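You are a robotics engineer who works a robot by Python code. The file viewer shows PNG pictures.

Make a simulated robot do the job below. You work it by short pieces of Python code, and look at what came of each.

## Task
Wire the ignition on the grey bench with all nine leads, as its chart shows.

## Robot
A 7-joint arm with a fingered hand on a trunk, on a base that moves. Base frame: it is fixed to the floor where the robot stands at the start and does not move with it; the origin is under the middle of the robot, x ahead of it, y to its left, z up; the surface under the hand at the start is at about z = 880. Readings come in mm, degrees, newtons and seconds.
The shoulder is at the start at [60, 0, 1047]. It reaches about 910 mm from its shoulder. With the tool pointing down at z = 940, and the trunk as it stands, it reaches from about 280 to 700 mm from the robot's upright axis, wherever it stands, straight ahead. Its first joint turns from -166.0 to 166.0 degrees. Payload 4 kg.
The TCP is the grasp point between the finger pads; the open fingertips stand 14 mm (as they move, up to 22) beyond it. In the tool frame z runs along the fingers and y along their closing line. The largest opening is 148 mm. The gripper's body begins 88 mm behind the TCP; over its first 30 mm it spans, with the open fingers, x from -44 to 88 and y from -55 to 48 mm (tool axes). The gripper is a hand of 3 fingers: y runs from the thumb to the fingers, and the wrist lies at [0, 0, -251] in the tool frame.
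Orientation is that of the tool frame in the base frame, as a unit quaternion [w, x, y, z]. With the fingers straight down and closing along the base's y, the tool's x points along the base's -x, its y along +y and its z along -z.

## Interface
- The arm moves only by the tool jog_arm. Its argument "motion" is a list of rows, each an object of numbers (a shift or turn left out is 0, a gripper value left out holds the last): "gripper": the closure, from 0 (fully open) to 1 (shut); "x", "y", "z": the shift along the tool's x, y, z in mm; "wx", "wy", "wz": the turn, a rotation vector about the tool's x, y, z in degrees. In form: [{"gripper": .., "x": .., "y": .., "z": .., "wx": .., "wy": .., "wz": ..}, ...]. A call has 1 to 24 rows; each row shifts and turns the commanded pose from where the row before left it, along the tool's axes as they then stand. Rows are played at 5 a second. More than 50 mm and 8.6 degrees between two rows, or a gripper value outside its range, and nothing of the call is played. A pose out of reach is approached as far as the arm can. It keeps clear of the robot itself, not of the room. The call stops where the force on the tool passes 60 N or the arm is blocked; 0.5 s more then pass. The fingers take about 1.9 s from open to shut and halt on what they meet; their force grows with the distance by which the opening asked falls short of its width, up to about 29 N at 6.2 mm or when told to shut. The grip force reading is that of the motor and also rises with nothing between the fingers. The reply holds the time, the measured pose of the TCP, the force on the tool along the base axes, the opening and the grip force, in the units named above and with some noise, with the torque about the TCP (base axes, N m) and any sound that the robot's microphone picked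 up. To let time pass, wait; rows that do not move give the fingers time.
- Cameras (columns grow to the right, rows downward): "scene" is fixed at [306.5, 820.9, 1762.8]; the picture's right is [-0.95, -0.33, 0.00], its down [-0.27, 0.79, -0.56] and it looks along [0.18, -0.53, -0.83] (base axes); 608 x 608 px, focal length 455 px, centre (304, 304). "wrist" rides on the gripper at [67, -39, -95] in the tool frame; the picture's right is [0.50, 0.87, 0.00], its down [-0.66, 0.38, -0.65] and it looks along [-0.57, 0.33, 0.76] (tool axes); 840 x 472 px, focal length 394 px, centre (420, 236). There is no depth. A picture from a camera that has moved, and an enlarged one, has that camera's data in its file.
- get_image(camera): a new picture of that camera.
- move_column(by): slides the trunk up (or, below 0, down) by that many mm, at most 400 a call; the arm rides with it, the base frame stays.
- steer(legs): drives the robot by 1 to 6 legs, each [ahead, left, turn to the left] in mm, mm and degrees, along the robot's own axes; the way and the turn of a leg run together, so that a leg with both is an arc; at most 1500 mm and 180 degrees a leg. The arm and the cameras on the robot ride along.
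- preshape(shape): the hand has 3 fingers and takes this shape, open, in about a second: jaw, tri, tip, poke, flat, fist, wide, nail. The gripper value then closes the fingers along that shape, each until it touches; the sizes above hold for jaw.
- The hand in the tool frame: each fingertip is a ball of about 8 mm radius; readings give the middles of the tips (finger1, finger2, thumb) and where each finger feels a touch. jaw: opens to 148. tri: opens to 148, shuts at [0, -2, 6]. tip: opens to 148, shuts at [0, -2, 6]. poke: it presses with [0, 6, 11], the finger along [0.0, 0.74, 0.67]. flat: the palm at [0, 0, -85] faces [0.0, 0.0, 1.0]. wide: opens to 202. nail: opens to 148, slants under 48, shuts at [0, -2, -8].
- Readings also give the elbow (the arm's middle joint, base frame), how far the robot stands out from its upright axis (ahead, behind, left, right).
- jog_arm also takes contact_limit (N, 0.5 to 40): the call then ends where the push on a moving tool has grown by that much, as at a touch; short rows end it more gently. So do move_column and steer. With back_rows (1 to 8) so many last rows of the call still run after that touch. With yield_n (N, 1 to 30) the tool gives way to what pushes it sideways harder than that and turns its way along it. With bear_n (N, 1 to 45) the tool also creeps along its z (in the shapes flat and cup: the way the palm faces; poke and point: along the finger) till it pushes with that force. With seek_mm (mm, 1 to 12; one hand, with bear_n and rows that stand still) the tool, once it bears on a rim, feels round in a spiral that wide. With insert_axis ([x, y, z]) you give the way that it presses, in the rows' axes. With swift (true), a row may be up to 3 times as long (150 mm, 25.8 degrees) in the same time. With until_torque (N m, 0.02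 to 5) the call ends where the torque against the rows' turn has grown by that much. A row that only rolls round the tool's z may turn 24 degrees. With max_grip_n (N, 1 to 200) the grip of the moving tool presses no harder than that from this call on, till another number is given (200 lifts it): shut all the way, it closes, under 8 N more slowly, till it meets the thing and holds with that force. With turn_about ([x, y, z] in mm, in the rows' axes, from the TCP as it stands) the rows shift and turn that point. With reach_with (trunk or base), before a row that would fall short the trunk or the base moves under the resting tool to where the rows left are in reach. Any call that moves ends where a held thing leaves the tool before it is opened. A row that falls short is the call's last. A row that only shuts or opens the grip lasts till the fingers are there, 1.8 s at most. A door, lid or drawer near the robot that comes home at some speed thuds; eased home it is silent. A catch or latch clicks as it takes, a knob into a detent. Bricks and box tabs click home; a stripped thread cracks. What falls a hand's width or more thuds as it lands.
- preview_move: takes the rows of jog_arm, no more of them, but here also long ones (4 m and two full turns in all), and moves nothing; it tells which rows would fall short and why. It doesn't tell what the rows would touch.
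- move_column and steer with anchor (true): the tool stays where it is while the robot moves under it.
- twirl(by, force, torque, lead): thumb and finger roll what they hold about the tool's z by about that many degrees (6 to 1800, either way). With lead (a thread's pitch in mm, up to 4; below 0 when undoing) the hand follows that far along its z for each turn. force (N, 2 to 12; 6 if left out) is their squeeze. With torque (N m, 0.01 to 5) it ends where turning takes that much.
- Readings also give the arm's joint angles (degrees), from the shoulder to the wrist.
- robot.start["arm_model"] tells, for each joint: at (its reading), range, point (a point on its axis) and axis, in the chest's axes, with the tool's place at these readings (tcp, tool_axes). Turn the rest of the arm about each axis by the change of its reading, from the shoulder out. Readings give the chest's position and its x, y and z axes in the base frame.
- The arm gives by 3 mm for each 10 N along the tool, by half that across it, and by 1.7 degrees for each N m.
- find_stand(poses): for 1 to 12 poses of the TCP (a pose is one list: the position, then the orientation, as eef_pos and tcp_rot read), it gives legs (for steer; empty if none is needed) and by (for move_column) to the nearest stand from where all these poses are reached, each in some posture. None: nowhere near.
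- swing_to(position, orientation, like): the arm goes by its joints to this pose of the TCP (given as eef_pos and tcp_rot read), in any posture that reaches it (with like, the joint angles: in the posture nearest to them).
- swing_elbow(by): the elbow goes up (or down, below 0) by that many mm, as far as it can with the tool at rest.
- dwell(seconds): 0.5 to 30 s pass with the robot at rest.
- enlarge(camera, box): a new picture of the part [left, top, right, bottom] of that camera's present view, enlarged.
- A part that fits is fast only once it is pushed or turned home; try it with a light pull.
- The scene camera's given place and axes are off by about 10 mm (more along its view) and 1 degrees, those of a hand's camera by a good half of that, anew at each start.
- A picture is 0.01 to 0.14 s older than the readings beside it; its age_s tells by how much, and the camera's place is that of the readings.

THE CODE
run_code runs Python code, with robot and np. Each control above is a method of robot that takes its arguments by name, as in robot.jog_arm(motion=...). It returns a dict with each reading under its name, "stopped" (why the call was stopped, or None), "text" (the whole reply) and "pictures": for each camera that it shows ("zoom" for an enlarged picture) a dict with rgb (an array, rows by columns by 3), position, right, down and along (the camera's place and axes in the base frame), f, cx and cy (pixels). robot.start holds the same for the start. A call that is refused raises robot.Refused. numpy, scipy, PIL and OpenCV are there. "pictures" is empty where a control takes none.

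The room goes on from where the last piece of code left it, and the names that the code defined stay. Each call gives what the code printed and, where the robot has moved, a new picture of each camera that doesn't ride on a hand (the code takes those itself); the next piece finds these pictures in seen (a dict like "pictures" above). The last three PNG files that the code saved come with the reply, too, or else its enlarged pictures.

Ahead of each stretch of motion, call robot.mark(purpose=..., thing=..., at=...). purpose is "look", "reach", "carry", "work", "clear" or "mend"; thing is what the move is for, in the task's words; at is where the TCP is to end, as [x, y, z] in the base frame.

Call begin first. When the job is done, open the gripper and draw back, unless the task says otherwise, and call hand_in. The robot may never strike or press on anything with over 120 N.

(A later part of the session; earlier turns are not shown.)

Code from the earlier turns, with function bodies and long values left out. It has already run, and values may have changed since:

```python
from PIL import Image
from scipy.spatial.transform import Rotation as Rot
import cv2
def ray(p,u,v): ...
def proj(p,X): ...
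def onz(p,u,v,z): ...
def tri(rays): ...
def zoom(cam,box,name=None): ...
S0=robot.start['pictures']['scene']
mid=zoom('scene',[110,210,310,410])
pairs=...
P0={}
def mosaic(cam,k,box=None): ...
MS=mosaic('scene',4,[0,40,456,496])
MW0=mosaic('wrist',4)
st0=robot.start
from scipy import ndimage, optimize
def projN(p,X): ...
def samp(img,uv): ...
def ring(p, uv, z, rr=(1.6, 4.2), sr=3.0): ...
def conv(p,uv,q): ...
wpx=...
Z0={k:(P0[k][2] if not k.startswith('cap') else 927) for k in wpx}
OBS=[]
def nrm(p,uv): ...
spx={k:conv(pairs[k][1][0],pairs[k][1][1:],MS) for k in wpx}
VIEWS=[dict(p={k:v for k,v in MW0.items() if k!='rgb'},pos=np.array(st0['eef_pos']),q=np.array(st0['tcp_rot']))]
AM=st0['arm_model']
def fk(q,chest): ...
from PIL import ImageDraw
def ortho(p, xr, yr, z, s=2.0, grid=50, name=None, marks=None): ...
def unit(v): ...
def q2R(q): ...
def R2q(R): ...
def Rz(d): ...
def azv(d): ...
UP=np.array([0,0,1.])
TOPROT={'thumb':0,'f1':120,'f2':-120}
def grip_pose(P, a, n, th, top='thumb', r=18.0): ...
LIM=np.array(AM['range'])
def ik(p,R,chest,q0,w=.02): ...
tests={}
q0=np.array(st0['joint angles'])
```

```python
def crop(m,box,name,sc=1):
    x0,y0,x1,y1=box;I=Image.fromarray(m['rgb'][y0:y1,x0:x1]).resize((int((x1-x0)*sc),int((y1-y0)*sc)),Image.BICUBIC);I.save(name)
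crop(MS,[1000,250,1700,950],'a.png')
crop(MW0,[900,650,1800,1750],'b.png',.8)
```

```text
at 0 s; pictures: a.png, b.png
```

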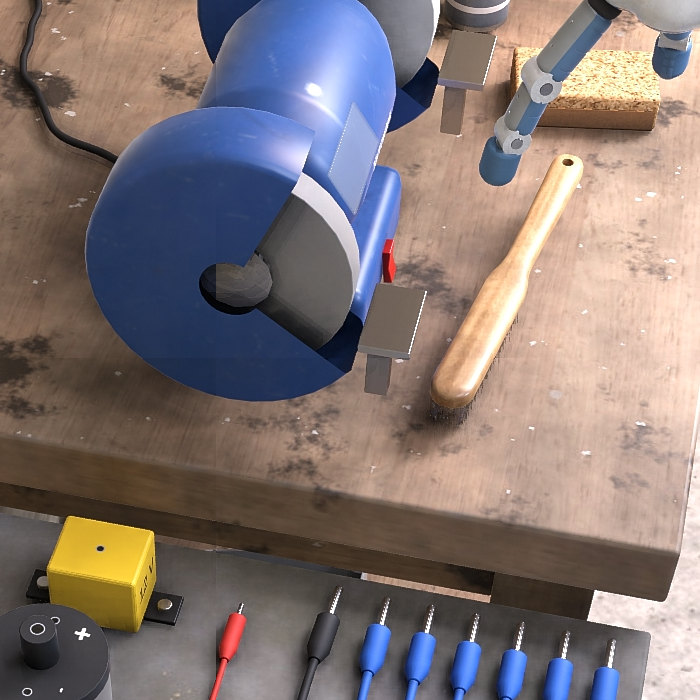

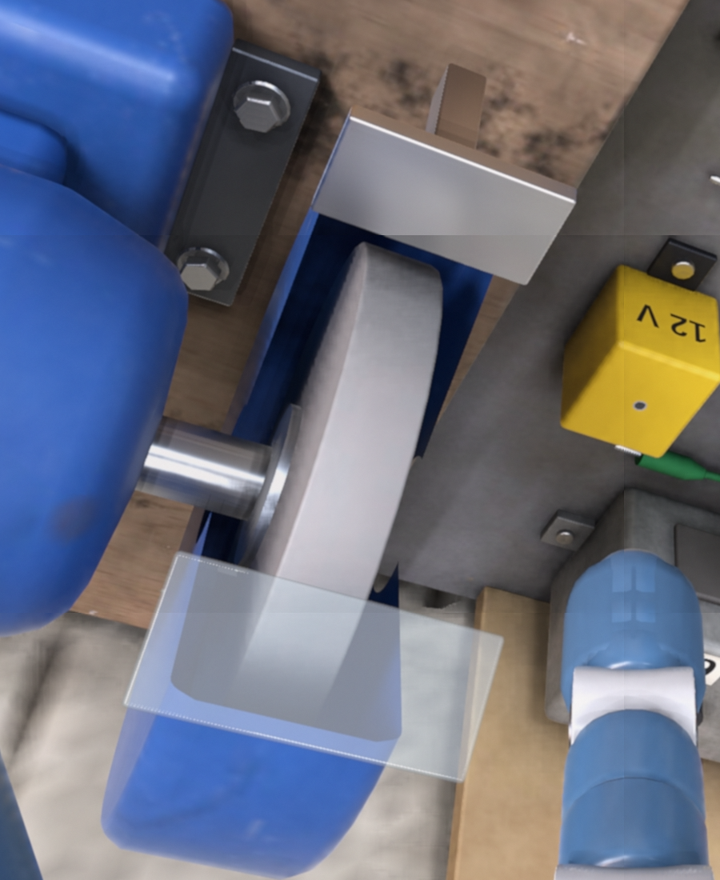

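```python
for n,s,w in [('rest near',(410,352),(575,202)),('rest far',(359,346),(527,283)),('shield',(354,214),(502,636)),('shield2',(330,172),(461,780))]:
    print(n,tri([ray(MS,s[0]+1000,s[1]+250),ray(MW0,w[0]/.8+900,w[1]/.8+650)]))
robot.mark(purpose='reach',thing='the leads on the grey bench',at=[338,104,1124])
r=robot.steer(legs=[[-12,170,0]])
print(r['text'])
ST=r
```

```text
rest near (array([463.2, -18.8, 988.2]), [9.495492097293582, 9.495492097293583])
rest far (array([495.2, -15.7, 985.6]), [9.4990459951732, 9.49904599517331])
shield (array([ 504.6,  -10.9, 1082.6]), [10.354430723364748, 10.354430723364759])
shield2 (array([ 520.8,  -10.2, 1106.6]), [10.597789428619093, 10.597789428619093])
clock: 2.1
eef_pos: [336.9, 106.2, 1125.8]
tcp_rot: [0.0, 0.002, 1.0, 0.0]
force: [0.5, -0.6, 0.6]
moment: [-0.01, -0.02, 0.02]
gripper_width: 147.8
finger_force: 0.0
shape: jaw
fingertips: [[71.0, 41.2, 5.6], [-71.3, 41.1, 6.2], [0.2, -81.3, 6.8]]
joint angles: [-11.0, -11.8, -19.6, 108.9, -4.0, 82.3, -97.7]
elbow: [15.8, 157.1, 1383.9]
trunk travel left (down, up): [-482.0, 108.0]
robot x, y, heading: [-11.3, 168.5, -0.2]
stands out: [432.0, 299.0, 340.0, 289.0]
chest position: [-11.7, 172.2, 1046.9]
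chest axes: [[1.0, -0.0032, 0.0], [0.0032, 1.0, 0.0002], [0.0, -0.0002, 1.0]]
at 2 s; pictures: scene
```

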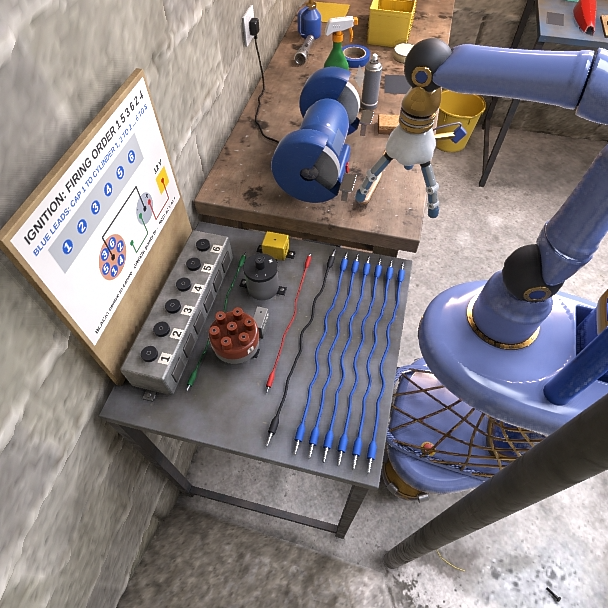

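```python
for i in range(4):
    r=robot.get_image(camera='wrist');z=r['pictures']['wrist'];print(z['position'],np.round(z['along']*1000,1),list(r.keys()) if i==0 else '')
MW1=mosaic('wrist',4)
print(MW1['position'])
Image.fromarray(MW1['rgb']).resize((1680,944)).save('a.png')
```

```text
[ 271.    67.3 1219.7] [ 568.3  324.4 -756.1] ['stopped', 'text', 'taken', 'pictures']
[ 271.    67.3 1219.7] [ 568.3  324.4 -756.1] 
[ 271.    67.3 1219.7] [ 568.3  324.4 -756.1] 
[ 271.    67.3 1219.7] [ 568.3  324.4 -756.1] 
[ 271.    67.3 1219.7]
at 2 s; pictures: a.png
```

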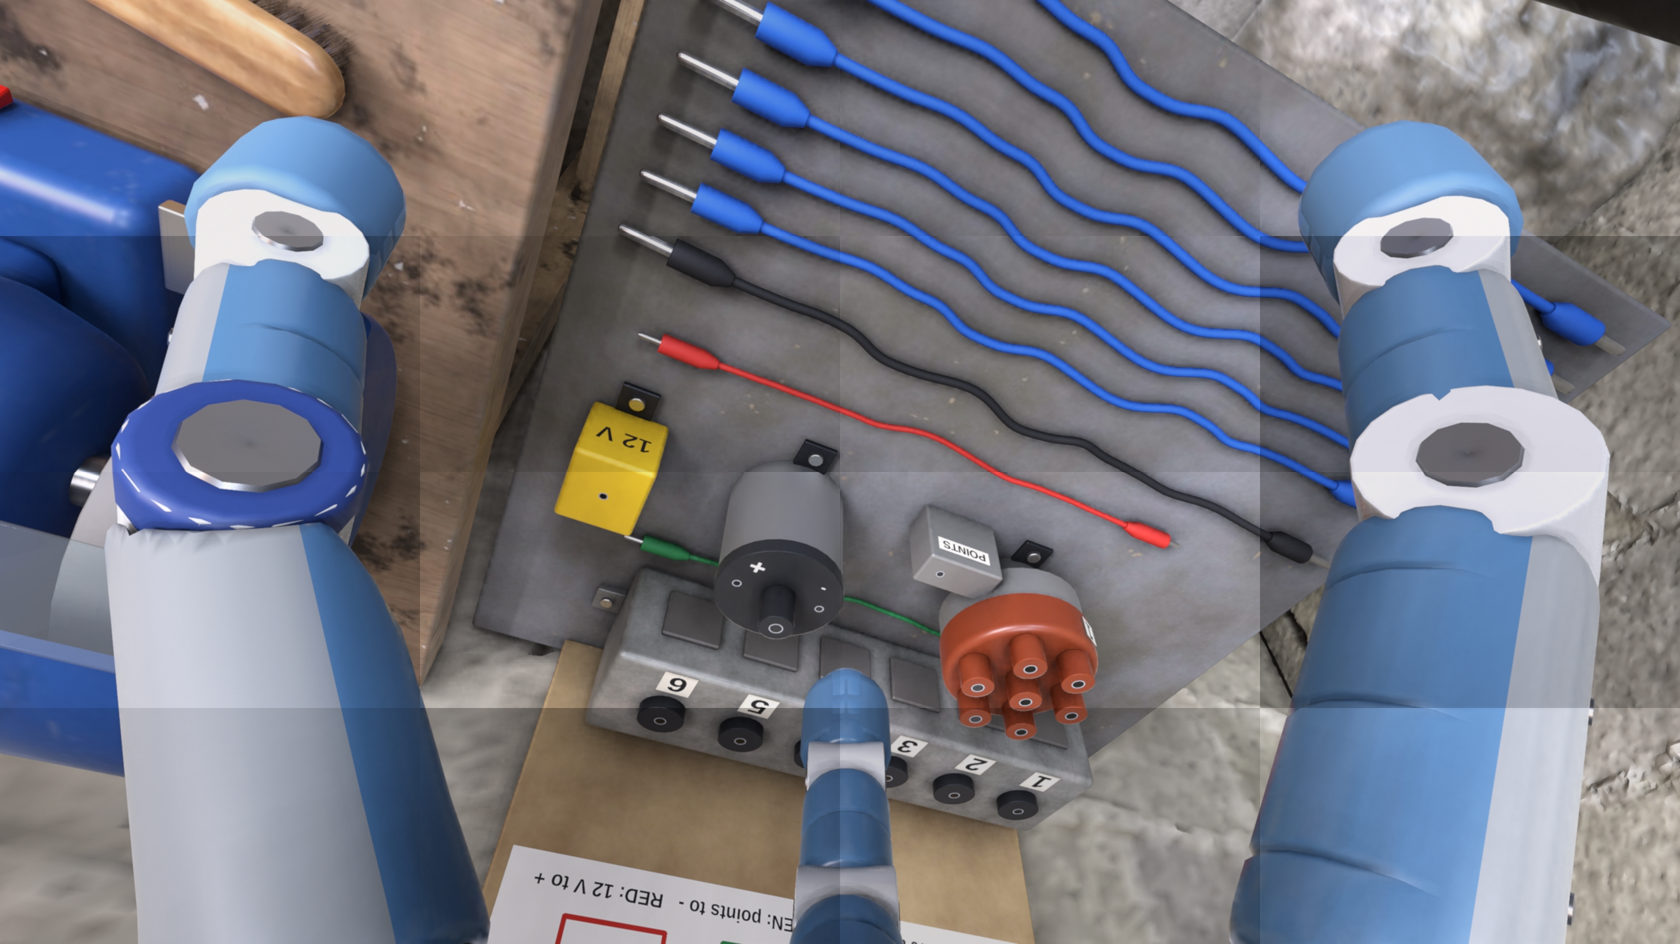

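```python
SOCK=list(spx.keys())
def strip(p): return {k:v for k,v in p.items() if k!='rgb'}
def camR(p):
    M=np.stack([p['right'],p['down'],p['along']],1);U,_,Vt=np.linalg.svd(M);return U@Vt
def corr(p,c):
    # c: 3 shift (mm) and 3 turn (deg) in the camera's own axes
    R=camR(p);q=dict(p);q['position']=p['position']+R@c[:3];R2=R@Rot.from_rotvec(np.radians(c[3:6])).as_matrix()
    q['right'],q['down'],q['along']=R2.T;return q
CW=np.zeros(6);CS=np.zeros(6);PT={k:P0[k].copy() for k in SOCK};VC=[np.zeros(6)]
GROUPS=[[k for k in SOCK if k.startswith('cap')],[k for k in SOCK if k.startswith('cy')],['plus','minus']]
EXTRA=[]
def BA(verbose=True):
    global CW,CS,PT,VC
    names=list(PT);nv=len(VIEWS)
    while len(VC)<nv: VC.append(np.zeros(6))
    x0=np.r_[CW,CS,np.concatenate(VC),np.concatenate([PT[k] for k in names])]
    def f(x,det=False):
        cw,cs=x[:6],x[6:12];vc=x[12:12+6*nv].reshape(nv,6);P=dict(zip(names,x[12+6*nv:].reshape(-1,3)))
        cams=[corr(VIEWS[i]['p'],cw+vc[i]) for i in range(nv)];sc=corr(strip(S0),cs);res=[]
        for c,i,k,uv in OBS:
            p=sc if c=='s' else cams[i];d=P[k]-p['position'];z=d@p['along']
            res+=list((np.array([d@p['right'],d@p['down']])/z-uv)/(0.0003 if c=='s' else 0.0005))
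        if det: return np.array(res).reshape(-1,2)
        res+=list(cw/[4,4,6,.5,.5,.5])+list(cs/[10,10,20,1,1,1])+list((vc/[1,1,1,.1,.1,.1]).ravel())
        for g in GROUPS:
            z=np.array([P[k][2] for k in g]);res+=list((z-z.mean())/.05)
        for fn in EXTRA: res+=list(fn(cw,cs,P))
        return np.array(res)
    s=optimize.least_squares(f,x0,loss='soft_l1',f_scale=2.)
    x=s.x;CW,CS=x[:6],x[6:12];VC=list(x[12:12+6*nv].reshape(nv,6));PT=dict(zip(names,x[12+6*nv:].reshape(-1,3)))
    if verbose:
        e=f(x,True);print('rms',np.sqrt((e**2).mean()).round(2),[(o[:3],v.round(1).tolist()) for o,v in zip(OBS,e) if np.abs(v).max()>3])
        sd=np.sqrt(np.diag(np.linalg.inv(s.jac.T@s.jac)))
        print('CW',CW.round(2).tolist(),sd[:6].round(2).tolist());print('CS',CS.round(2).tolist());print('VC',[v.round(2).tolist() for v in VC[-6:]])
        print({k:v.round(1).tolist() for k,v in PT.items()})
def add_view(m,skip=(),sr=3.,minscore=8):
    i=len(VIEWS);VIEWS.append(dict(p=strip(m)));c=corr(m,CW);H,W=m['rgb'].shape[:2];got=[]
    for k in SOCK:
        if k in skip: continue
        if (PT[k]-c['position'])@c['along']<30: continue
        uv=proj(c,PT[k])
        if not(15<uv[0]<W-15 and 15<uv[1]<H-15): continue
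        r0=2.6 if k in('12V','plus','minus','pts') else 4.0
        u,r,s=ring(c,uv,PT[k][2],(r0-.2,r0+.2),sr)
        if s>minscore: OBS.append(('w',i,k,nrm(m,u)));got.append((k,round(s),(u-uv).round().tolist()))
    print(got);return i
BA()
add_view(MW1,skip=('cy4','cy3'),sr=7)
BA()
```

```text
rms 0.1 []
CW [-0.68, 0.68, -1.42, -0.21, -0.19, -0.24] [3.95, 3.93, 5.71, 0.23, 0.34, 0.31]
CS [1.43, 6.91, 10.37, -0.23, 0.11, 0.78]
VC [[-0.04, 0.04, -0.04, -0.01, -0.01, -0.01]]
{'12V': [626.3, 101.3, 870.0], 'plus': [619.5, 191.6, 904.8], 'minus': [615.7, 246.8, 904.8], 'coilc': [617.7, 219.2, 929.5], 'pts': [580.9, 318.3, 870.3], 'capc': [609.5, 401.4, 924.6], 'cap4': [578.5, 380.3, 924.6], 'cap2': [612.2, 364.0, 924.6], 'cap6': [643.3, 385.1, 924.6], 'cap3': [640.6, 422.4, 924.6], 'cap5': [606.8, 438.7, 924.6], 'cap1': [575.8, 417.7, 924.6], 'cy5': [768.0, 264.7, 914.4], 'cy4': [763.6, 325.7, 914.4], 'cy3': [759.3, 386.7, 914.4], 'cy2': [755.0, 447.7, 914.4], 'cy1': [750.5, 508.7, 914.4], 'cy6': [772.5, 203.8, 914.4]}
[('12V', 21, [1.0, 3.0]), ('plus', 30, [1.0, 3.0]), ('minus', 27, [0.0, 3.0]), ('coilc', 29, [0.0, 3.0]), ('pts', 17, [0.0, 4.0]), ('capc', 26, [-0.0, 4.0]), ('cap4', 29, [-0.0, 4.0]), ('cap2', 26, [-0.0, 4.0]), ('cap6', 18, [-0.0, 4.0]), ('cap3', 19, [-0.0, 4.0]), ('cap5', 19, [-1.0, 4.0]), ('cap1', 28, [-1.0, 4.0]), ('cy5', 14, [-0.0, 2.0]), ('cy2', 14, [-1.0, 3.0]), ('cy1', 13, [-1.0, 3.0]), ('cy6', 14, [-0.0, 2.0])]
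rms 0.1 []
CW [-0.8, 0.46, -1.97, -0.21, -0.27, -0.23] [3.88, 3.88, 5.64, 0.2, 0.25, 0.26]
CS [-0.41, 8.04, 8.74, -0.18, 0.14, 0.89]
VC [[-0.05, 0.26, -0.02, -0.03, -0.01, 0.05], [0.01, -0.23, -0.03, 0.02, -0.0, -0.06]]
{'12V': [627.5, 100.9, 869.5], 'plus': [620.8, 191.5, 904.4], 'minus': [617.1, 246.8, 904.4], 'coilc': [619.0, 219.1, 929.2], 'pts': [582.3, 318.6, 869.8], 'capc': [611.1, 401.8, 924.3], 'cap4': [580.0, 380.8, 924.3], 'cap2': [613.7, 364.4, 924.3], 'cap6': [644.9, 385.4, 924.3], 'cap3': [642.3, 422.8, 924.3], 'cap5': [608.5, 439.2, 924.3], 'cap1': [577.3, 418.2, 924.3], 'cy5': [769.7, 264.5, 914.2], 'cy4': [765.4, 325.6, 914.2], 'cy3': [761.2, 386.7, 914.2], 'cy2': [756.9, 447.9, 914.2], 'cy1': [752.6, 509.1, 914.2], 'cy6': [774.1, 203.4, 914.2]}
at 2 s; pictures: none, as the robot has not moved
```

```python
from scipy.spatial.transform import Slerp
from scipy.spatial import ConvexHull
ZB=829.4
CAM_T=np.array([67.,-39,-95])
def pose(): return np.array(ST['eef_pos'],float),q2R(ST['tcp_rot'])
def path(wps,start=None,v=45.,w=8.,ease=True,blend=.35):
    # wps: [(p,R)]; gives poses, one per row, on a path with rounded corners
    W=[start or pose()]+list(wps);P=[np.array(x[0],float) for x in W];Rs=[Rot.from_matrix(x[1]) for x in W]
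    c=[max(np.linalg.norm(P[i+1]-P[i])/v,np.degrees((Rs[i+1]*Rs[i].inv()).magnitude())/w,1e-3) for i in range(len(W)-1)]
    T=np.r_[0,np.cumsum(c)];sl=Slerp(T,Rot.concatenate(Rs));P=np.array(P)
    def at(t): t=float(np.clip(t,0,T[-1]));return np.array([np.interp(t,T,P[:,k]) for k in range(3)]),sl(t)
    def mix(A,B,u): return A[0]*(1-u)+B[0]*u,Rot.from_rotvec(u*(B[1]*A[1].inv()).as_rotvec())*A[1]
    def sm(t):
        for i in range(1,len(T)-1):
            h=blend*min(c[i-1],c[i])
            if abs(t-T[i])<h:
                u=(t-T[i]+h)/(2*h);M=at(T[i]);return mix(mix(at(T[i]-h),M,u),mix(M,at(T[i]+h),u),u)
        return at(t)
    n=int(np.ceil(T[-1]+(1.5 if ease and T[-1]>1.5 else 0)-1e-6));n=max(n,1)
    wt=np.ones(n)
    if ease and n>=4: wt[0]=.5;wt[-1]=.3;wt[-2]=.7
    ts=np.cumsum(wt)/wt.sum()*T[-1]
    return [(a,b.as_matrix()) for a,b in map(sm,ts)]
def torows(poses,start=None,grip=None):
    p,R=start or pose();rows=[]
    for i,(a,B) in enumerate(poses):
        d=R.T@(a-p);w=np.degrees(Rot.from_matrix(R.T@B).as_rotvec())
        row=dict(x=float(d[0]),y=float(d[1]),z=float(d[2]),wx=float(w[0]),wy=float(w[1]),wz=float(w[2]))
        if grip is not None:
            g=grip(i/(max(len(poses)-1,1))) if callable(grip) else grip
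            row['gripper']=float(g)
        rows.append(row);p,R=a,B
    return rows
LOG=[]
def brief(r):
    print('t',r['clock'],'pos',r['eef_pos'],'q',r['tcp_rot'],'F',r['force'],'M',r['moment'],'w',r['gripper_width'],'gf',r['finger_force'],'stop',r['stopped'])
    print('  tips',r['fingertips'],'J',r['joint angles'])
    known=('clock','eef_pos','tcp_rot','force','moment','gripper_width','finger_force','shape','fingertips','joint angles','elbow','trunk travel','robot x','stands out','chest position','chest axes')
    for l in r['text'].split('\n'):
        if not l.startswith(known): print('  >',l)
def play(rows,quiet=False,**kw):
    global ST
    n=int(np.ceil(len(rows)/24));k=int(np.ceil(len(rows)/n))
    for i in range(0,len(rows),k):
        r=robot.jog_arm(motion=rows[i:i+k],**kw);ST=r;LOG.append({a:b for a,b in r.items() if a!='pictures'})
        if r['stopped']: break
    if not quiet: brief(r)
    return r
def preview(rows):
    if len(rows)>24:
        # merge rows pairwise
        out=[]
        for i in range(0,len(rows),2):
            p=np.zeros(3);R=np.eye(3)
            for r in rows[i:i+2]:
                p=p+R@[r.get(k,0) for k in('x','y','z')];R=R@Rot.from_rotvec(np.radians([r.get(k,0) for k in('wx','wy','wz')])).as_matrix()
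            w=np.degrees(Rot.from_matrix(R).as_rotvec());out.append(dict(x=float(p[0]),y=float(p[1]),z=float(p[2]),wx=float(w[0]),wy=float(w[1]),wz=float(w[2])))
        return preview(out)
    t=robot.preview_move(motion=rows)['text'];print('preview:',t);return t
def mark(pu,th,at): robot.mark(purpose=pu,thing=th,at=[float(round(x,1)) for x in at])
DIM={'big':dict(R=7.5,L=25.,T=10.,rc=3.,rp=3.,Lp=30.),'small':dict(R=6.,L=25.,T=10.,rc=2.,rp=1.6,Lp=14.)}
def circ(C,a,r,n=28):
    e1=unit(np.cross(a,[.31,.52,.79]));e2=np.cross(a,e1);t=np.linspace(0,2*np.pi,n,endpoint=False)
    return C+r*(np.outer(np.cos(t),e1)+np.outer(np.sin(t),e2))
def hull2(p,X): u=projN(p,X);return u[ConvexHull(u).vertices]
def plug_out(p,F,a,D):
    # F: middle of the body's front face
    b=hull2(p,np.r_[circ(F,a,D['R']),circ(F-a*D['L'],a,D['R']),circ(F-a*(D['L']+D['T']),a,D['rc'])])
    rp=D['rp'];q=hull2(p,np.concatenate([circ(F,a,rp)]+[circ(F+a*(D['Lp']-rp+rp*np.sin(t)),a,rp*np.cos(t)) for t in (0,.5,1.,1.4)]))
    return b,q
def colour(rgb,col):
    f=cv2.GaussianBlur(rgb,(0,0),1.2).astype(np.float32);R,G,B=f[...,0],f[...,1],f[...,2];s=R+G+B+30
    if col=='red': return np.clip((R-(G+B)/2)/s*3,0,1)
    if col=='green': return np.clip((G-R)/s*3.5,0,1)
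    if col=='blue': return np.clip((B-(G+R)/2)/s*3,0,1)
    return 1-np.clip((s-30)/3/110,0,1)
def edge_pts(h,n=120):
    h2=np.r_[h,h[:1]];d=np.diff(h2,axis=0);L=np.linalg.norm(d,axis=1);T=np.r_[0,np.cumsum(L)];t=(np.arange(n)+.5)/n*T[-1]
    i=np.clip(np.searchsorted(T,t)-1,0,len(L)-1);pt=h2[i]+d[i]*((t-T[i])/L[i])[:,None];nr=np.stack([d[i,1],-d[i,0]],1)/L[i,None]
    if ((pt-pt.mean(0))*nr).sum()<0: nr=-nr
    return pt,nr
def escore(p,C,F,a,D,wmm):
    b,_=plug_out(p,F,a,D);pt,nr=edge_pts(b);k=max(wmm*p['f']/((F-p['position'])@p['along']),1.5)
    return np.mean([samp(C,pt-nr*k*j)-samp(C,pt+nr*k*j) for j in(.33,.66,1.)])
def fit_lying(pics,F,az,col,z=None,freez=False,pitch=False):
    D=DIM['small' if col in('red','green') else 'big'];z=ZB+D['R'] if z is None else z
    Cs=[colour(p['rgb'],col) for p in pics];x=np.array([F[0],F[1],az,z,0.])
    def get(x): return np.array([x[0],x[1],x[3] if freez else z]),azv(x[2])*np.cos(np.radians(x[4]*pitch))+UP*np.sin(np.radians(x[4]*pitch))
    for wmm in(6,3,1.2,.6):
        s=optimize.minimize(lambda x:-sum(escore(p,C,*get(x),D,wmm) for p,C in zip(pics,Cs)),x,method='Nelder-Mead',options=dict(initial_simplex=np.r_[[x],x+np.diag([1,1,3,1,3])*wmm*.6],xatol=.03,fatol=1e-4));x=s.x
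    F,a=get(x);print(col,'face',F,'az',round(x[2],1),'pitch',round(x[4]*pitch,1),'score',round(-s.fun/len(pics),2));return F,a
def overlay(p,items,name=None,pts=(),centre=None,half=None,size=600):
    I=Image.fromarray(p['rgb']).copy();sc=1;o=np.zeros(2)
    if centre is not None:
        u=proj(p,centre);h=half*p['f']/((centre-p['position'])@p['along']);o=np.round(u-h);n=int(2*h);I=I.crop((int(o[0]),int(o[1]),int(o[0])+n,int(o[1])+n)).resize((size,size),Image.BICUBIC);sc=size/n
    d=ImageDraw.Draw(I)
    for F,a,D in items:
        for h in plug_out(p,F,a,D): d.line([tuple((x-o)*sc) for x in np.r_[h,h[:1]]],fill=(255,255,0))
    for X in pts:
        u=(proj(p,X)-o)*sc;d.line([u[0]-5,u[1],u[0]+5,u[1]],fill=(255,0,255));d.line([u[0],u[1]-5,u[0],u[1]+5],fill=(255,0,255))
    if name: I.save(name)
    return I
def side(ims,name):
    W=sum(i.width for i in ims);H=max(i.height for i in ims);I=Image.new('RGB',(W,H));x=0
    for i in ims: I.paste(i,(x,0));x+=i.width
    I.save(name)
cS=corr(MS,CS);c0=corr(MW0,CW+VC[0]);c1=corr(MW1,CW+VC[1])
RF=fit_lying([cS,c1],(514,462),94.5,'red',freez=True)
RN=fit_lying([cS,c0,c1],(538,90),274.5,'red',freez=True)
BN=fit_lying([cS,c0,c1],(446,74),274.5,'blue',freez=True)
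side([overlay(p,[(*RF,DIM['small'])],centre=RF[0],half=40,size=450) for p in(cS,c1)],'a.png')
side([overlay(p,[(*RN,DIM['small'])],centre=RN[0],half=40,size=450) for p in(cS,c0,c1)],'b.png')
side([overlay(p,[(*BN,DIM['big'])],centre=BN[0],half=45,size=450) for p in(cS,c0,c1)],'c.png')
```

```text
red face [510.3 467.8 826.6] az 94.1 pitch 0.0 score 0.48
red face [536.6  94.9 825.7] az 273.5 pitch 0.0 score 0.46
blue face [445.1  78.3 828.6] az 275.2 pitch 0.0 score 0.35
at 2 s; pictures: a.png, b.png, c.png
```

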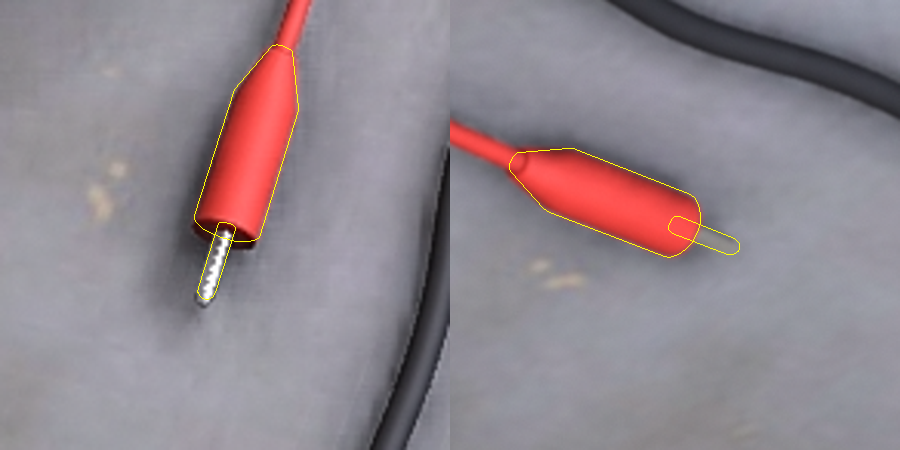

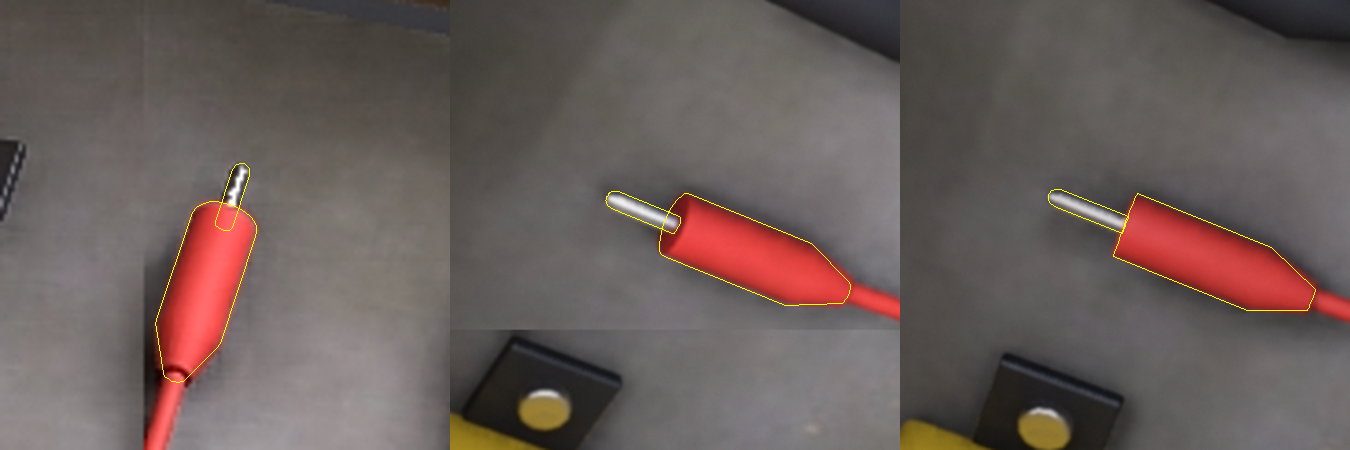

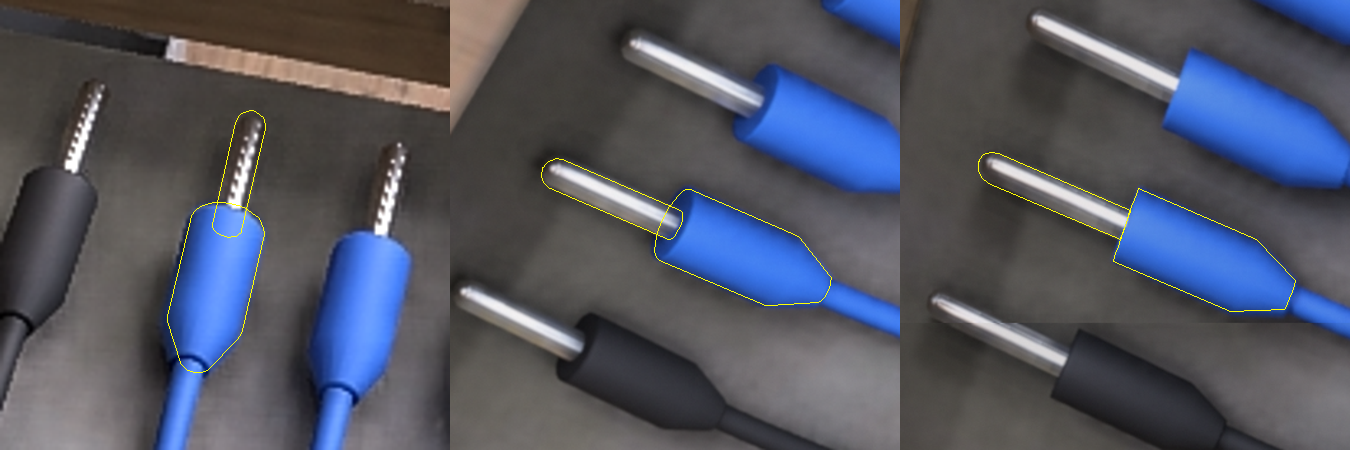

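```python
ZB=820.
DIM['big'].update(R=7.8,L=26.);DIM['small'].update(L=26.)
a=RF[1];P=RF[0]-22*a;P[2]=ZB+8
pg,Rg=grip_pose(P,a,UP,35,'f1',r=16.)
pre=(pg+[-25,-10,65],Rg)
p0,R0=pose()
mid_=(np.array([440,350,1020.]),Slerp([0,1],Rot.from_matrix([R0,Rg]))(.75).as_matrix())
ps=path([mid_,pre])
rows=torows(ps,grip=lambda u:min(.76,.05+u*1.1))
print(len(rows));t=preview(rows)
q=np.array(ST['joint angles']);ch=np.array(ST['chest position'])
for p,R in ps[::3]+ps[-1:]:
    q,e=ik(p,R,ch,q);print(p,q.round(),fk(q,ch)[2][3])
```

```text
13
preview: every row is in reach
fingertips at the last pose, as now bent (base frame): [[484.0, 487.0, 967.0], [560.0, 422.0, 866.0], [418.0, 412.0, 866.0]]
[ 343.5  121.8 1119. ] [-11. -10. -19. 108.  -1.  83. -95.] [  27.5  155.6 1384.6]
[ 383.1  215.4 1078.4] [-12.   2. -18. 106.  18.  82. -82.] [  98.5  171.6 1381.9]
[ 422.6  308.9 1037.8] [-13.  13. -15. 106.  38.  77. -73.] [ 160.4  187.8 1366.2]
[461.4 389.1 966.5] [-12.  27. -10. 107.  59.  68. -74.] [ 229.5  205.5 1331.1]
[486.9 435.5 903. ] [-12.  39.  -6. 106.  72.  63. -79.] [ 282.7  217.1 1287.2]
[486.9 435.5 903. ] [-12.  39.  -6. 106.  72.  63. -79.] [ 282.7  217.1 1287.2]
at 2 s; pictures: scene
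```

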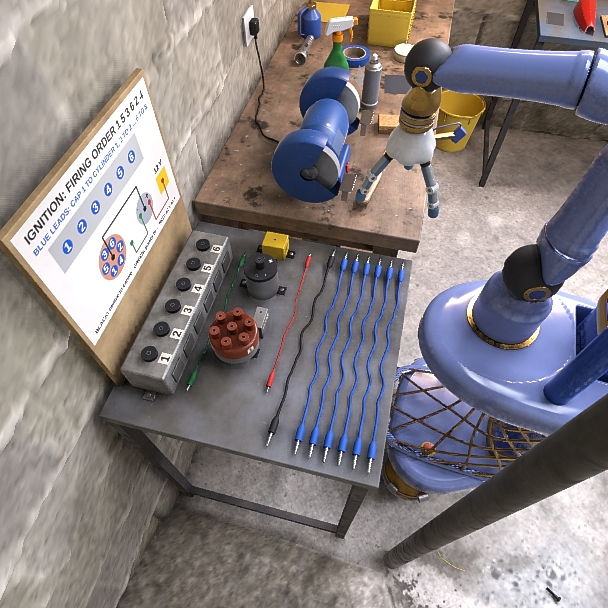

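```python
mark('reach','red lead, left plug',pre[0])
r=play(rows)
print(pre[0],np.round(R2q(pre[1]),3).tolist())
MW=mosaic('wrist',2);Image.fromarray(MW['rgb']).save('a.png')
zs=zoom('scene',[200,230,380,410],'b.png')
```

```text
t 5.2 pos [488.0, 435.6, 901.5] q [-0.245, 0.415, 0.784, 0.391] F [-0.3, 0.0, 0.1] M [-0.01, 0.02, -0.01] w 35.3 gf 0.1 stop None
  tips [[21.0, 13.1, 4.1], [-21.4, 13.2, 5.5], [-1.2, -25.2, 6.3]] J [-12.6, 38.9, -6.4, 105.7, 73.1, 63.5, -79.3]
  > joints allow a turn about the tool's z of: [250.0, -190.0]
[486.9 435.5 903. ] [-0.245, 0.416, 0.784, 0.391]
at 5 s; pictures: scene, a.png, b.png
```

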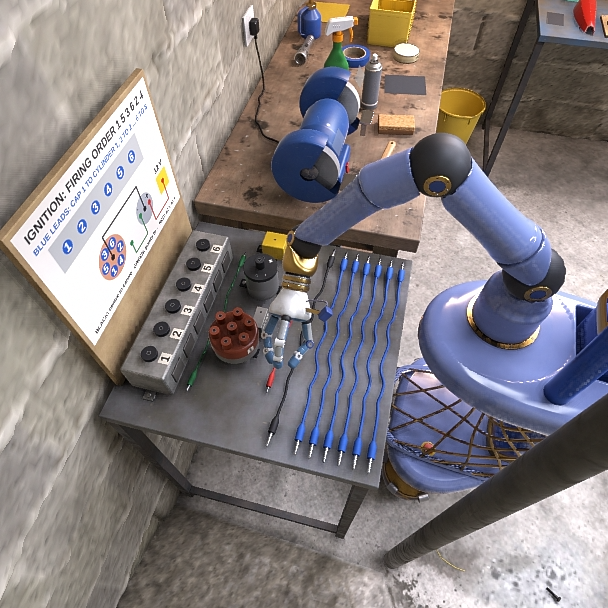

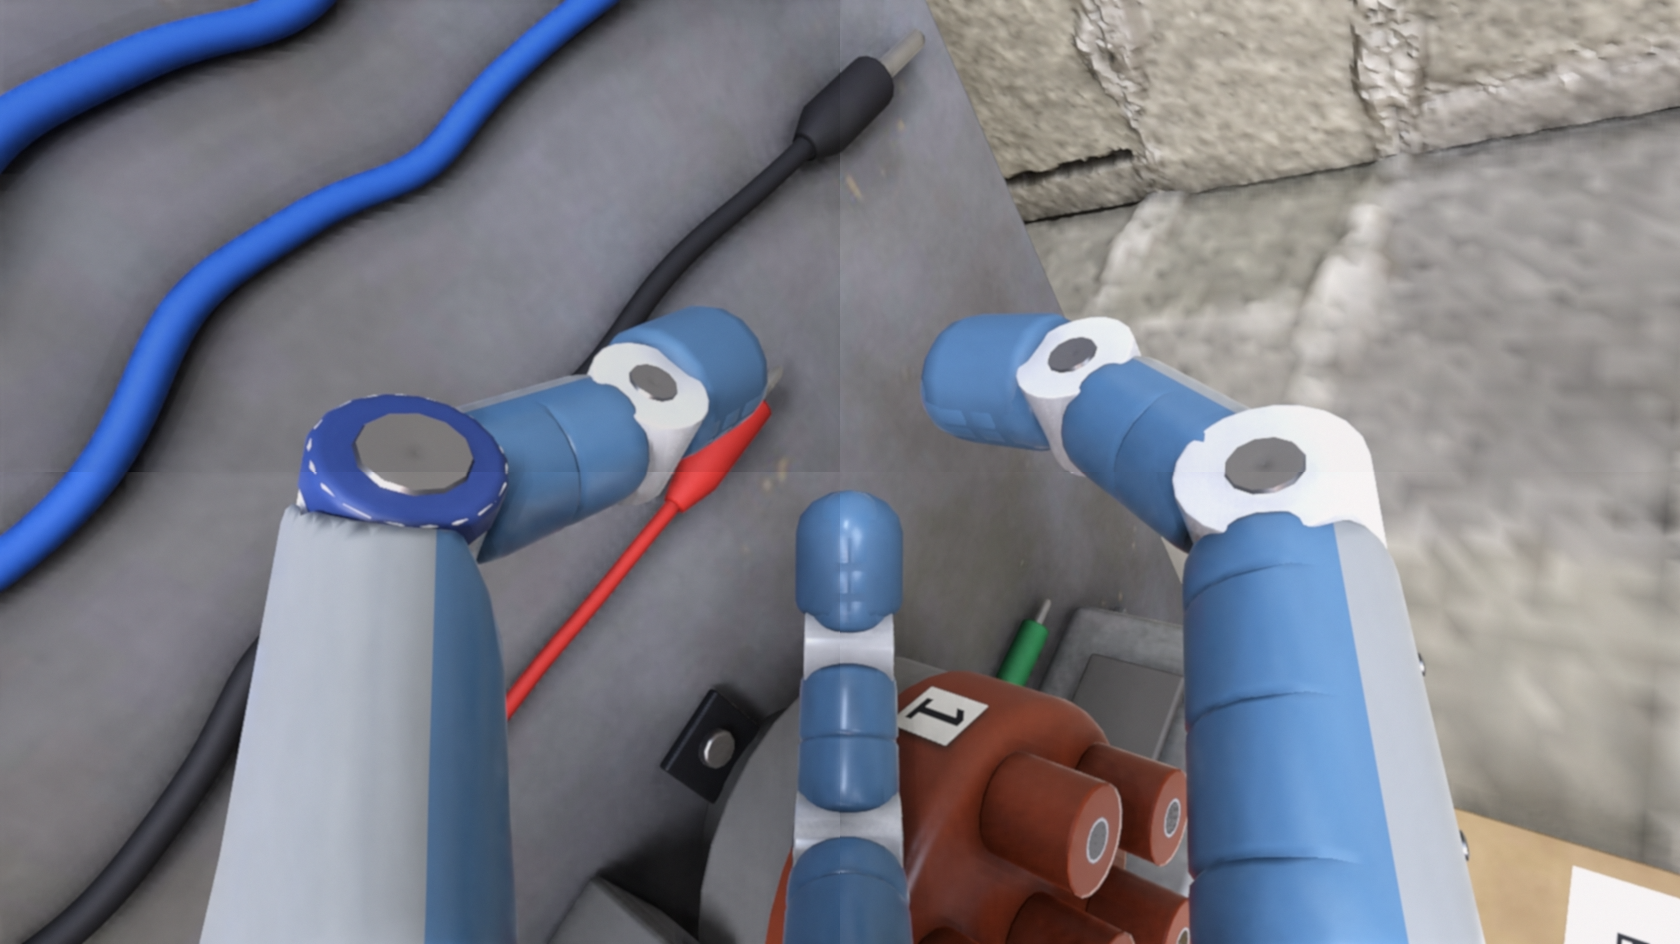

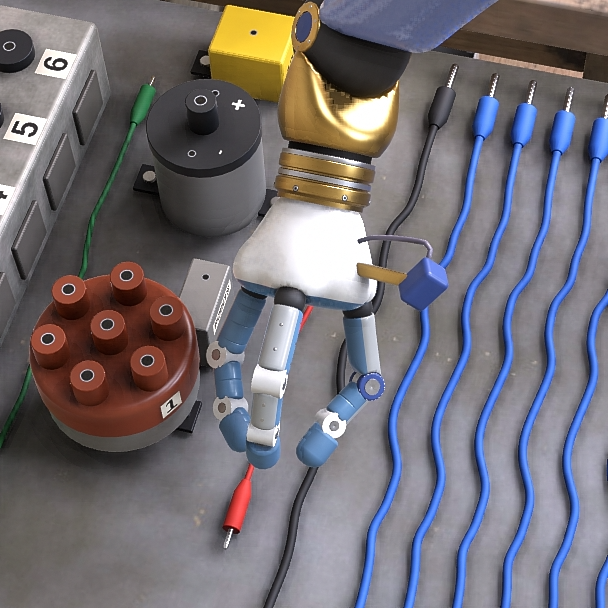

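```python
MW2=mosaic('wrist',4)
# nominal camera in the tool frame
_,Rt0=np.array(st0['eef_pos']),q2R(st0['tcp_rot'])
CAMR=np.stack([[.5,.8660,0],[-.6564,.3790,-.6523],[-.5649,.3262,.7579]],1)
def toolcam(m):
    q=dict(m);q['position']=CAM_T.copy();q['right'],q['down'],q['along']=CAMR.T;return corr(q,CW)
print((pose()[1].T@camR(MW2)).round(4).tolist(), pose()[1].T@(MW2['position']-pose()[0]))
print((Rt0.T@camR(MW0)).round(4).tolist())
tc=toolcam(MW)
for uv in[(652,381),(413,452)]:
    o,d=ray(tc,*uv);print('thumb joint',o+d*(8-o[0])/d[0])
add_view(MW2,skip=[k for k in SOCK if k not in('cap1','cap5')],sr=6)
BA()
c2=corr(MW2,CW+VC[2]);cS=corr(MS,CS)
RF=fit_lying([cS,corr(MW1,CW+VC[1])],RF[0],94.5,'red',freez=True)
tc=toolcam(MW2)
I=overlay(c2,[(*RF,DIM['small'])],pts=[PT['cap1'],PT['cap5']])
d=ImageDraw.Draw(I)
for t in ST['fingertips']:
    u=proj(tc,t);rr=8*tc['f']/((np.array(t)-tc['position'])@tc['along']);d.ellipse([u[0]-rr,u[1]-rr,u[0]+rr,u[1]+rr],outline=(0,255,0))
I.crop((1100,500,2500,1800)).save('a.png')
```

```text
[[0.5008, -0.654, -0.567], [0.8656, 0.3776, 0.3289], [-0.001, -0.6555, 0.7552]] [ 66.7 -41.6 -95.2]
[[0.5001, -0.6548, -0.5666], [0.866, 0.3795, 0.3257], [0.0018, -0.6536, 0.7569]]
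thumb joint [  8.  -33.1 -16.4]
thumb joint [  8.  -51.4 -41.4]
[('cap1', 9, [-24.0, 8.0])]
rms 0.1 []
CW [-0.16, -0.99, -1.57, -0.18, -0.27, -0.22] [2.6, 2.05, 5.51, 0.19, 0.22, 0.24]
CS [0.38, 9.01, 10.17, -0.18, 0.16, 0.89]
VC [[-0.05, 0.23, -0.01, -0.03, -0.01, 0.05], [-0.04, -0.27, -0.02, 0.02, -0.0, -0.06], [0.09, -0.02, -0.02, 0.0, 0.0, -0.0]]
{'12V': [626.2, 100.9, 868.2], 'plus': [619.5, 191.5, 903.1], 'minus': [615.8, 246.7, 903.1], 'coilc': [617.7, 219.1, 927.9], 'pts': [581.0, 318.5, 868.5], 'capc': [609.9, 401.6, 923.0], 'cap4': [578.7, 380.6, 923.0], 'cap2': [612.5, 364.2, 923.0], 'cap6': [643.6, 385.2, 923.0], 'cap3': [641.0, 422.6, 923.0], 'cap5': [607.3, 439.1, 923.0], 'cap1': [576.1, 418.0, 923.0], 'cy5': [768.4, 264.3, 912.8], 'cy4': [764.1, 325.5, 912.8], 'cy3': [759.9, 386.5, 912.8], 'cy2': [755.6, 447.7, 912.8], 'cy1': [751.3, 508.8, 912.8], 'cy6': [772.7, 203.3, 912.8]}
red face [509.1 467.9 825.1] az 94.0 pitch 0.0 score 0.5
at 5 s; pictures: a.png
```

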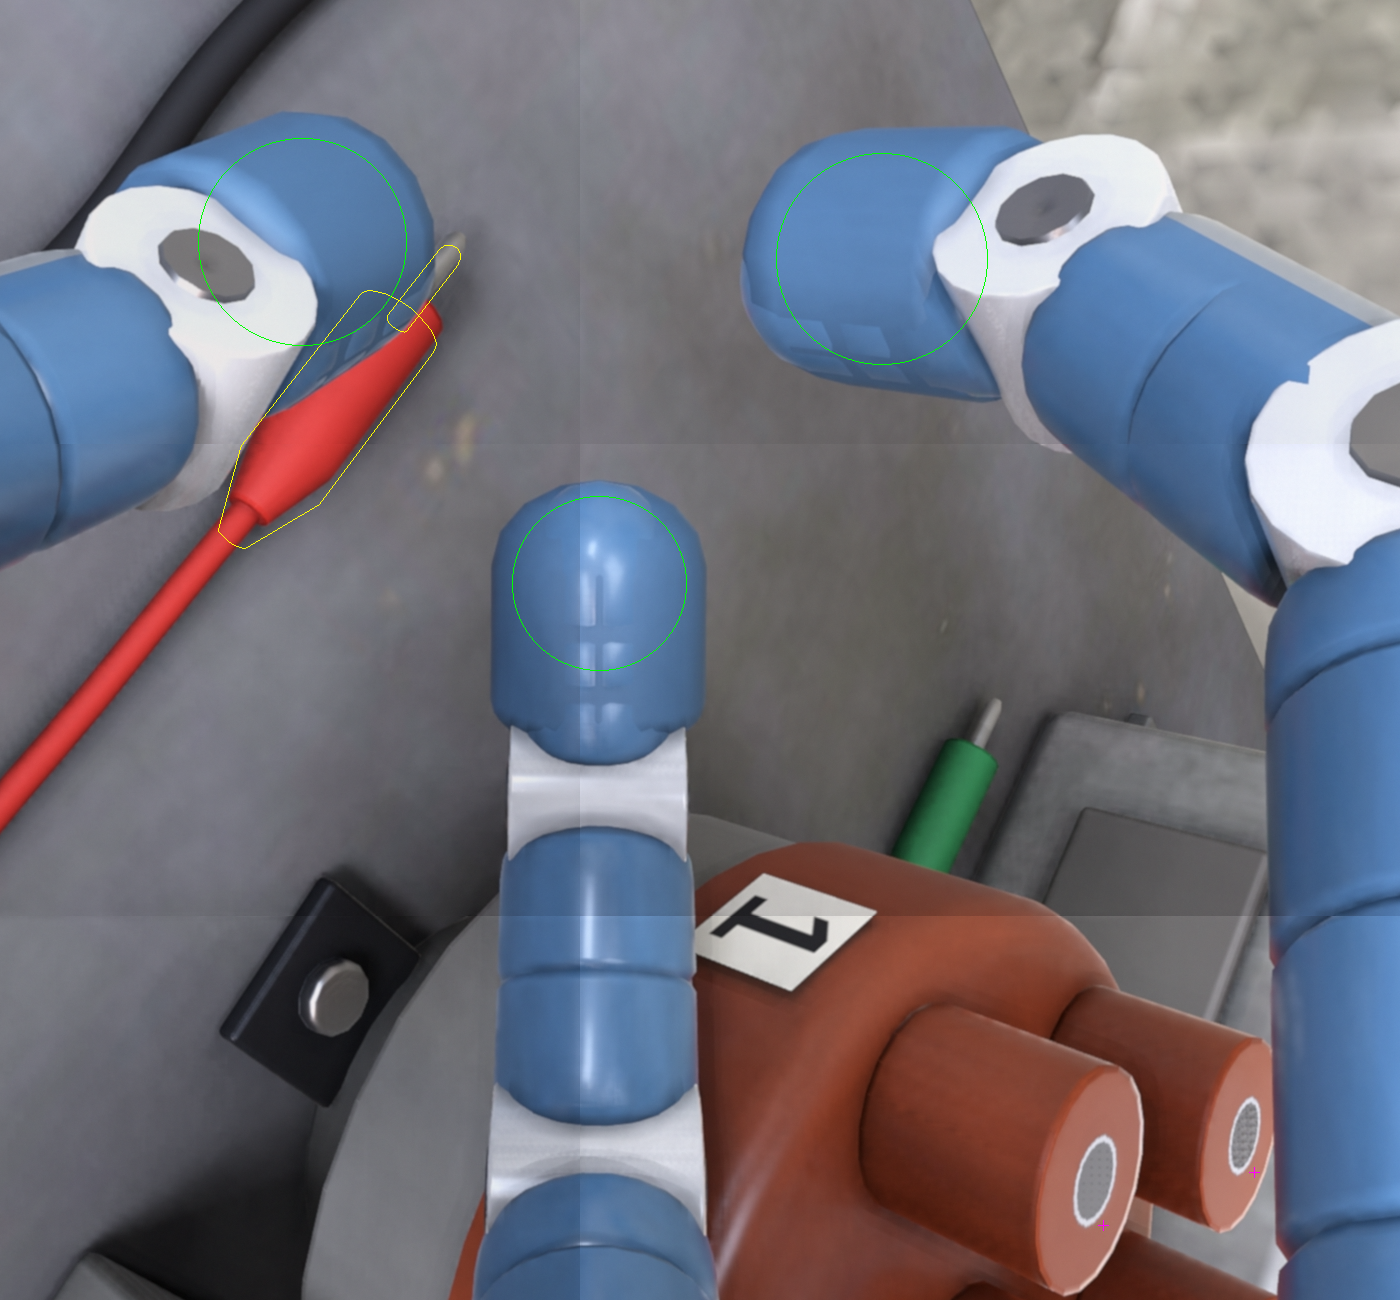

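```python
OBS=[o for o in OBS if not(o[0]=='w' and o[1]==2)]
OBS.append(('w',2,'cap1',nrm(MW2,(2194.5,1681))));OBS.append(('w',2,'cap5',nrm(MW2,(2344.5,1635.5))))
# extra landmark: the cap's bracket screw and the red pin's tip are not fixed, so only the screw and a stain are used
a_=zoom('scene',[235,340,295,400],'b.png')
BA()
c2=corr(MW2,CW+VC[2]);cS=corr(MS,CS)
RF=fit_lying([cS,corr(MW1,CW+VC[1])],RF[0],94.5,'red',freez=True)
GF=fit_lying([cS],(676,520),94.5,'green',z=RF[0][2])
I=overlay(c2,[(*RF,DIM['small']),(*GF,DIM['small'])],pts=[PT['cap1'],PT['cap5']])
I.crop((1100,500,2500,1800)).save('a.png')
print(ST['eef_pos'],ST['chest position'],ST['robot x, y, heading'],fk(ST['joint angles'],np.array(ST['chest position']))[0])
```

```text
rms 0.11 []
CW [0.93, -0.4, -2.16, -0.16, -0.2, -0.27] [1.94, 1.77, 5.54, 0.18, 0.19, 0.22]
CS [-0.41, 11.51, 4.92, -0.18, 0.17, 0.82]
VC [[-0.29, 0.16, 0.02, -0.03, -0.02, 0.05], [0.25, -0.23, 0.06, 0.02, 0.0, -0.05], [0.1, 0.04, -0.14, -0.0, 0.01, -0.0]]
{'12V': [626.7, 102.9, 867.4], 'plus': [620.0, 193.8, 902.4], 'minus': [616.2, 249.3, 902.4], 'coilc': [618.2, 221.5, 927.3], 'pts': [581.2, 321.3, 867.7], 'capc': [610.1, 404.9, 922.3], 'cap4': [578.9, 383.8, 922.3], 'cap2': [612.8, 367.3, 922.3], 'cap6': [644.0, 388.5, 922.3], 'cap3': [641.4, 426.0, 922.3], 'cap5': [607.5, 442.5, 922.3], 'cap1': [576.2, 421.4, 922.3], 'cy5': [769.4, 267.2, 912.0], 'cy4': [765.1, 328.6, 912.0], 'cy3': [760.7, 389.9, 912.0], 'cy2': [756.4, 451.4, 912.0], 'cy1': [752.0, 512.7, 912.0], 'cy6': [773.8, 205.9, 912.0]}
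red face [508.8 471.4 824.1] az 94.1 pitch 0.0 score 0.5
green face [674.8 521.8 824.1] az 93.8 pitch 0.0 score 0.37
[488.0, 435.6, 901.5] [-11.6, 172.1, 1047.1] [-11.3, 168.2, -0.2] [486.  437.3 901.6]
at 5 s; pictures: b.png, a.png
```

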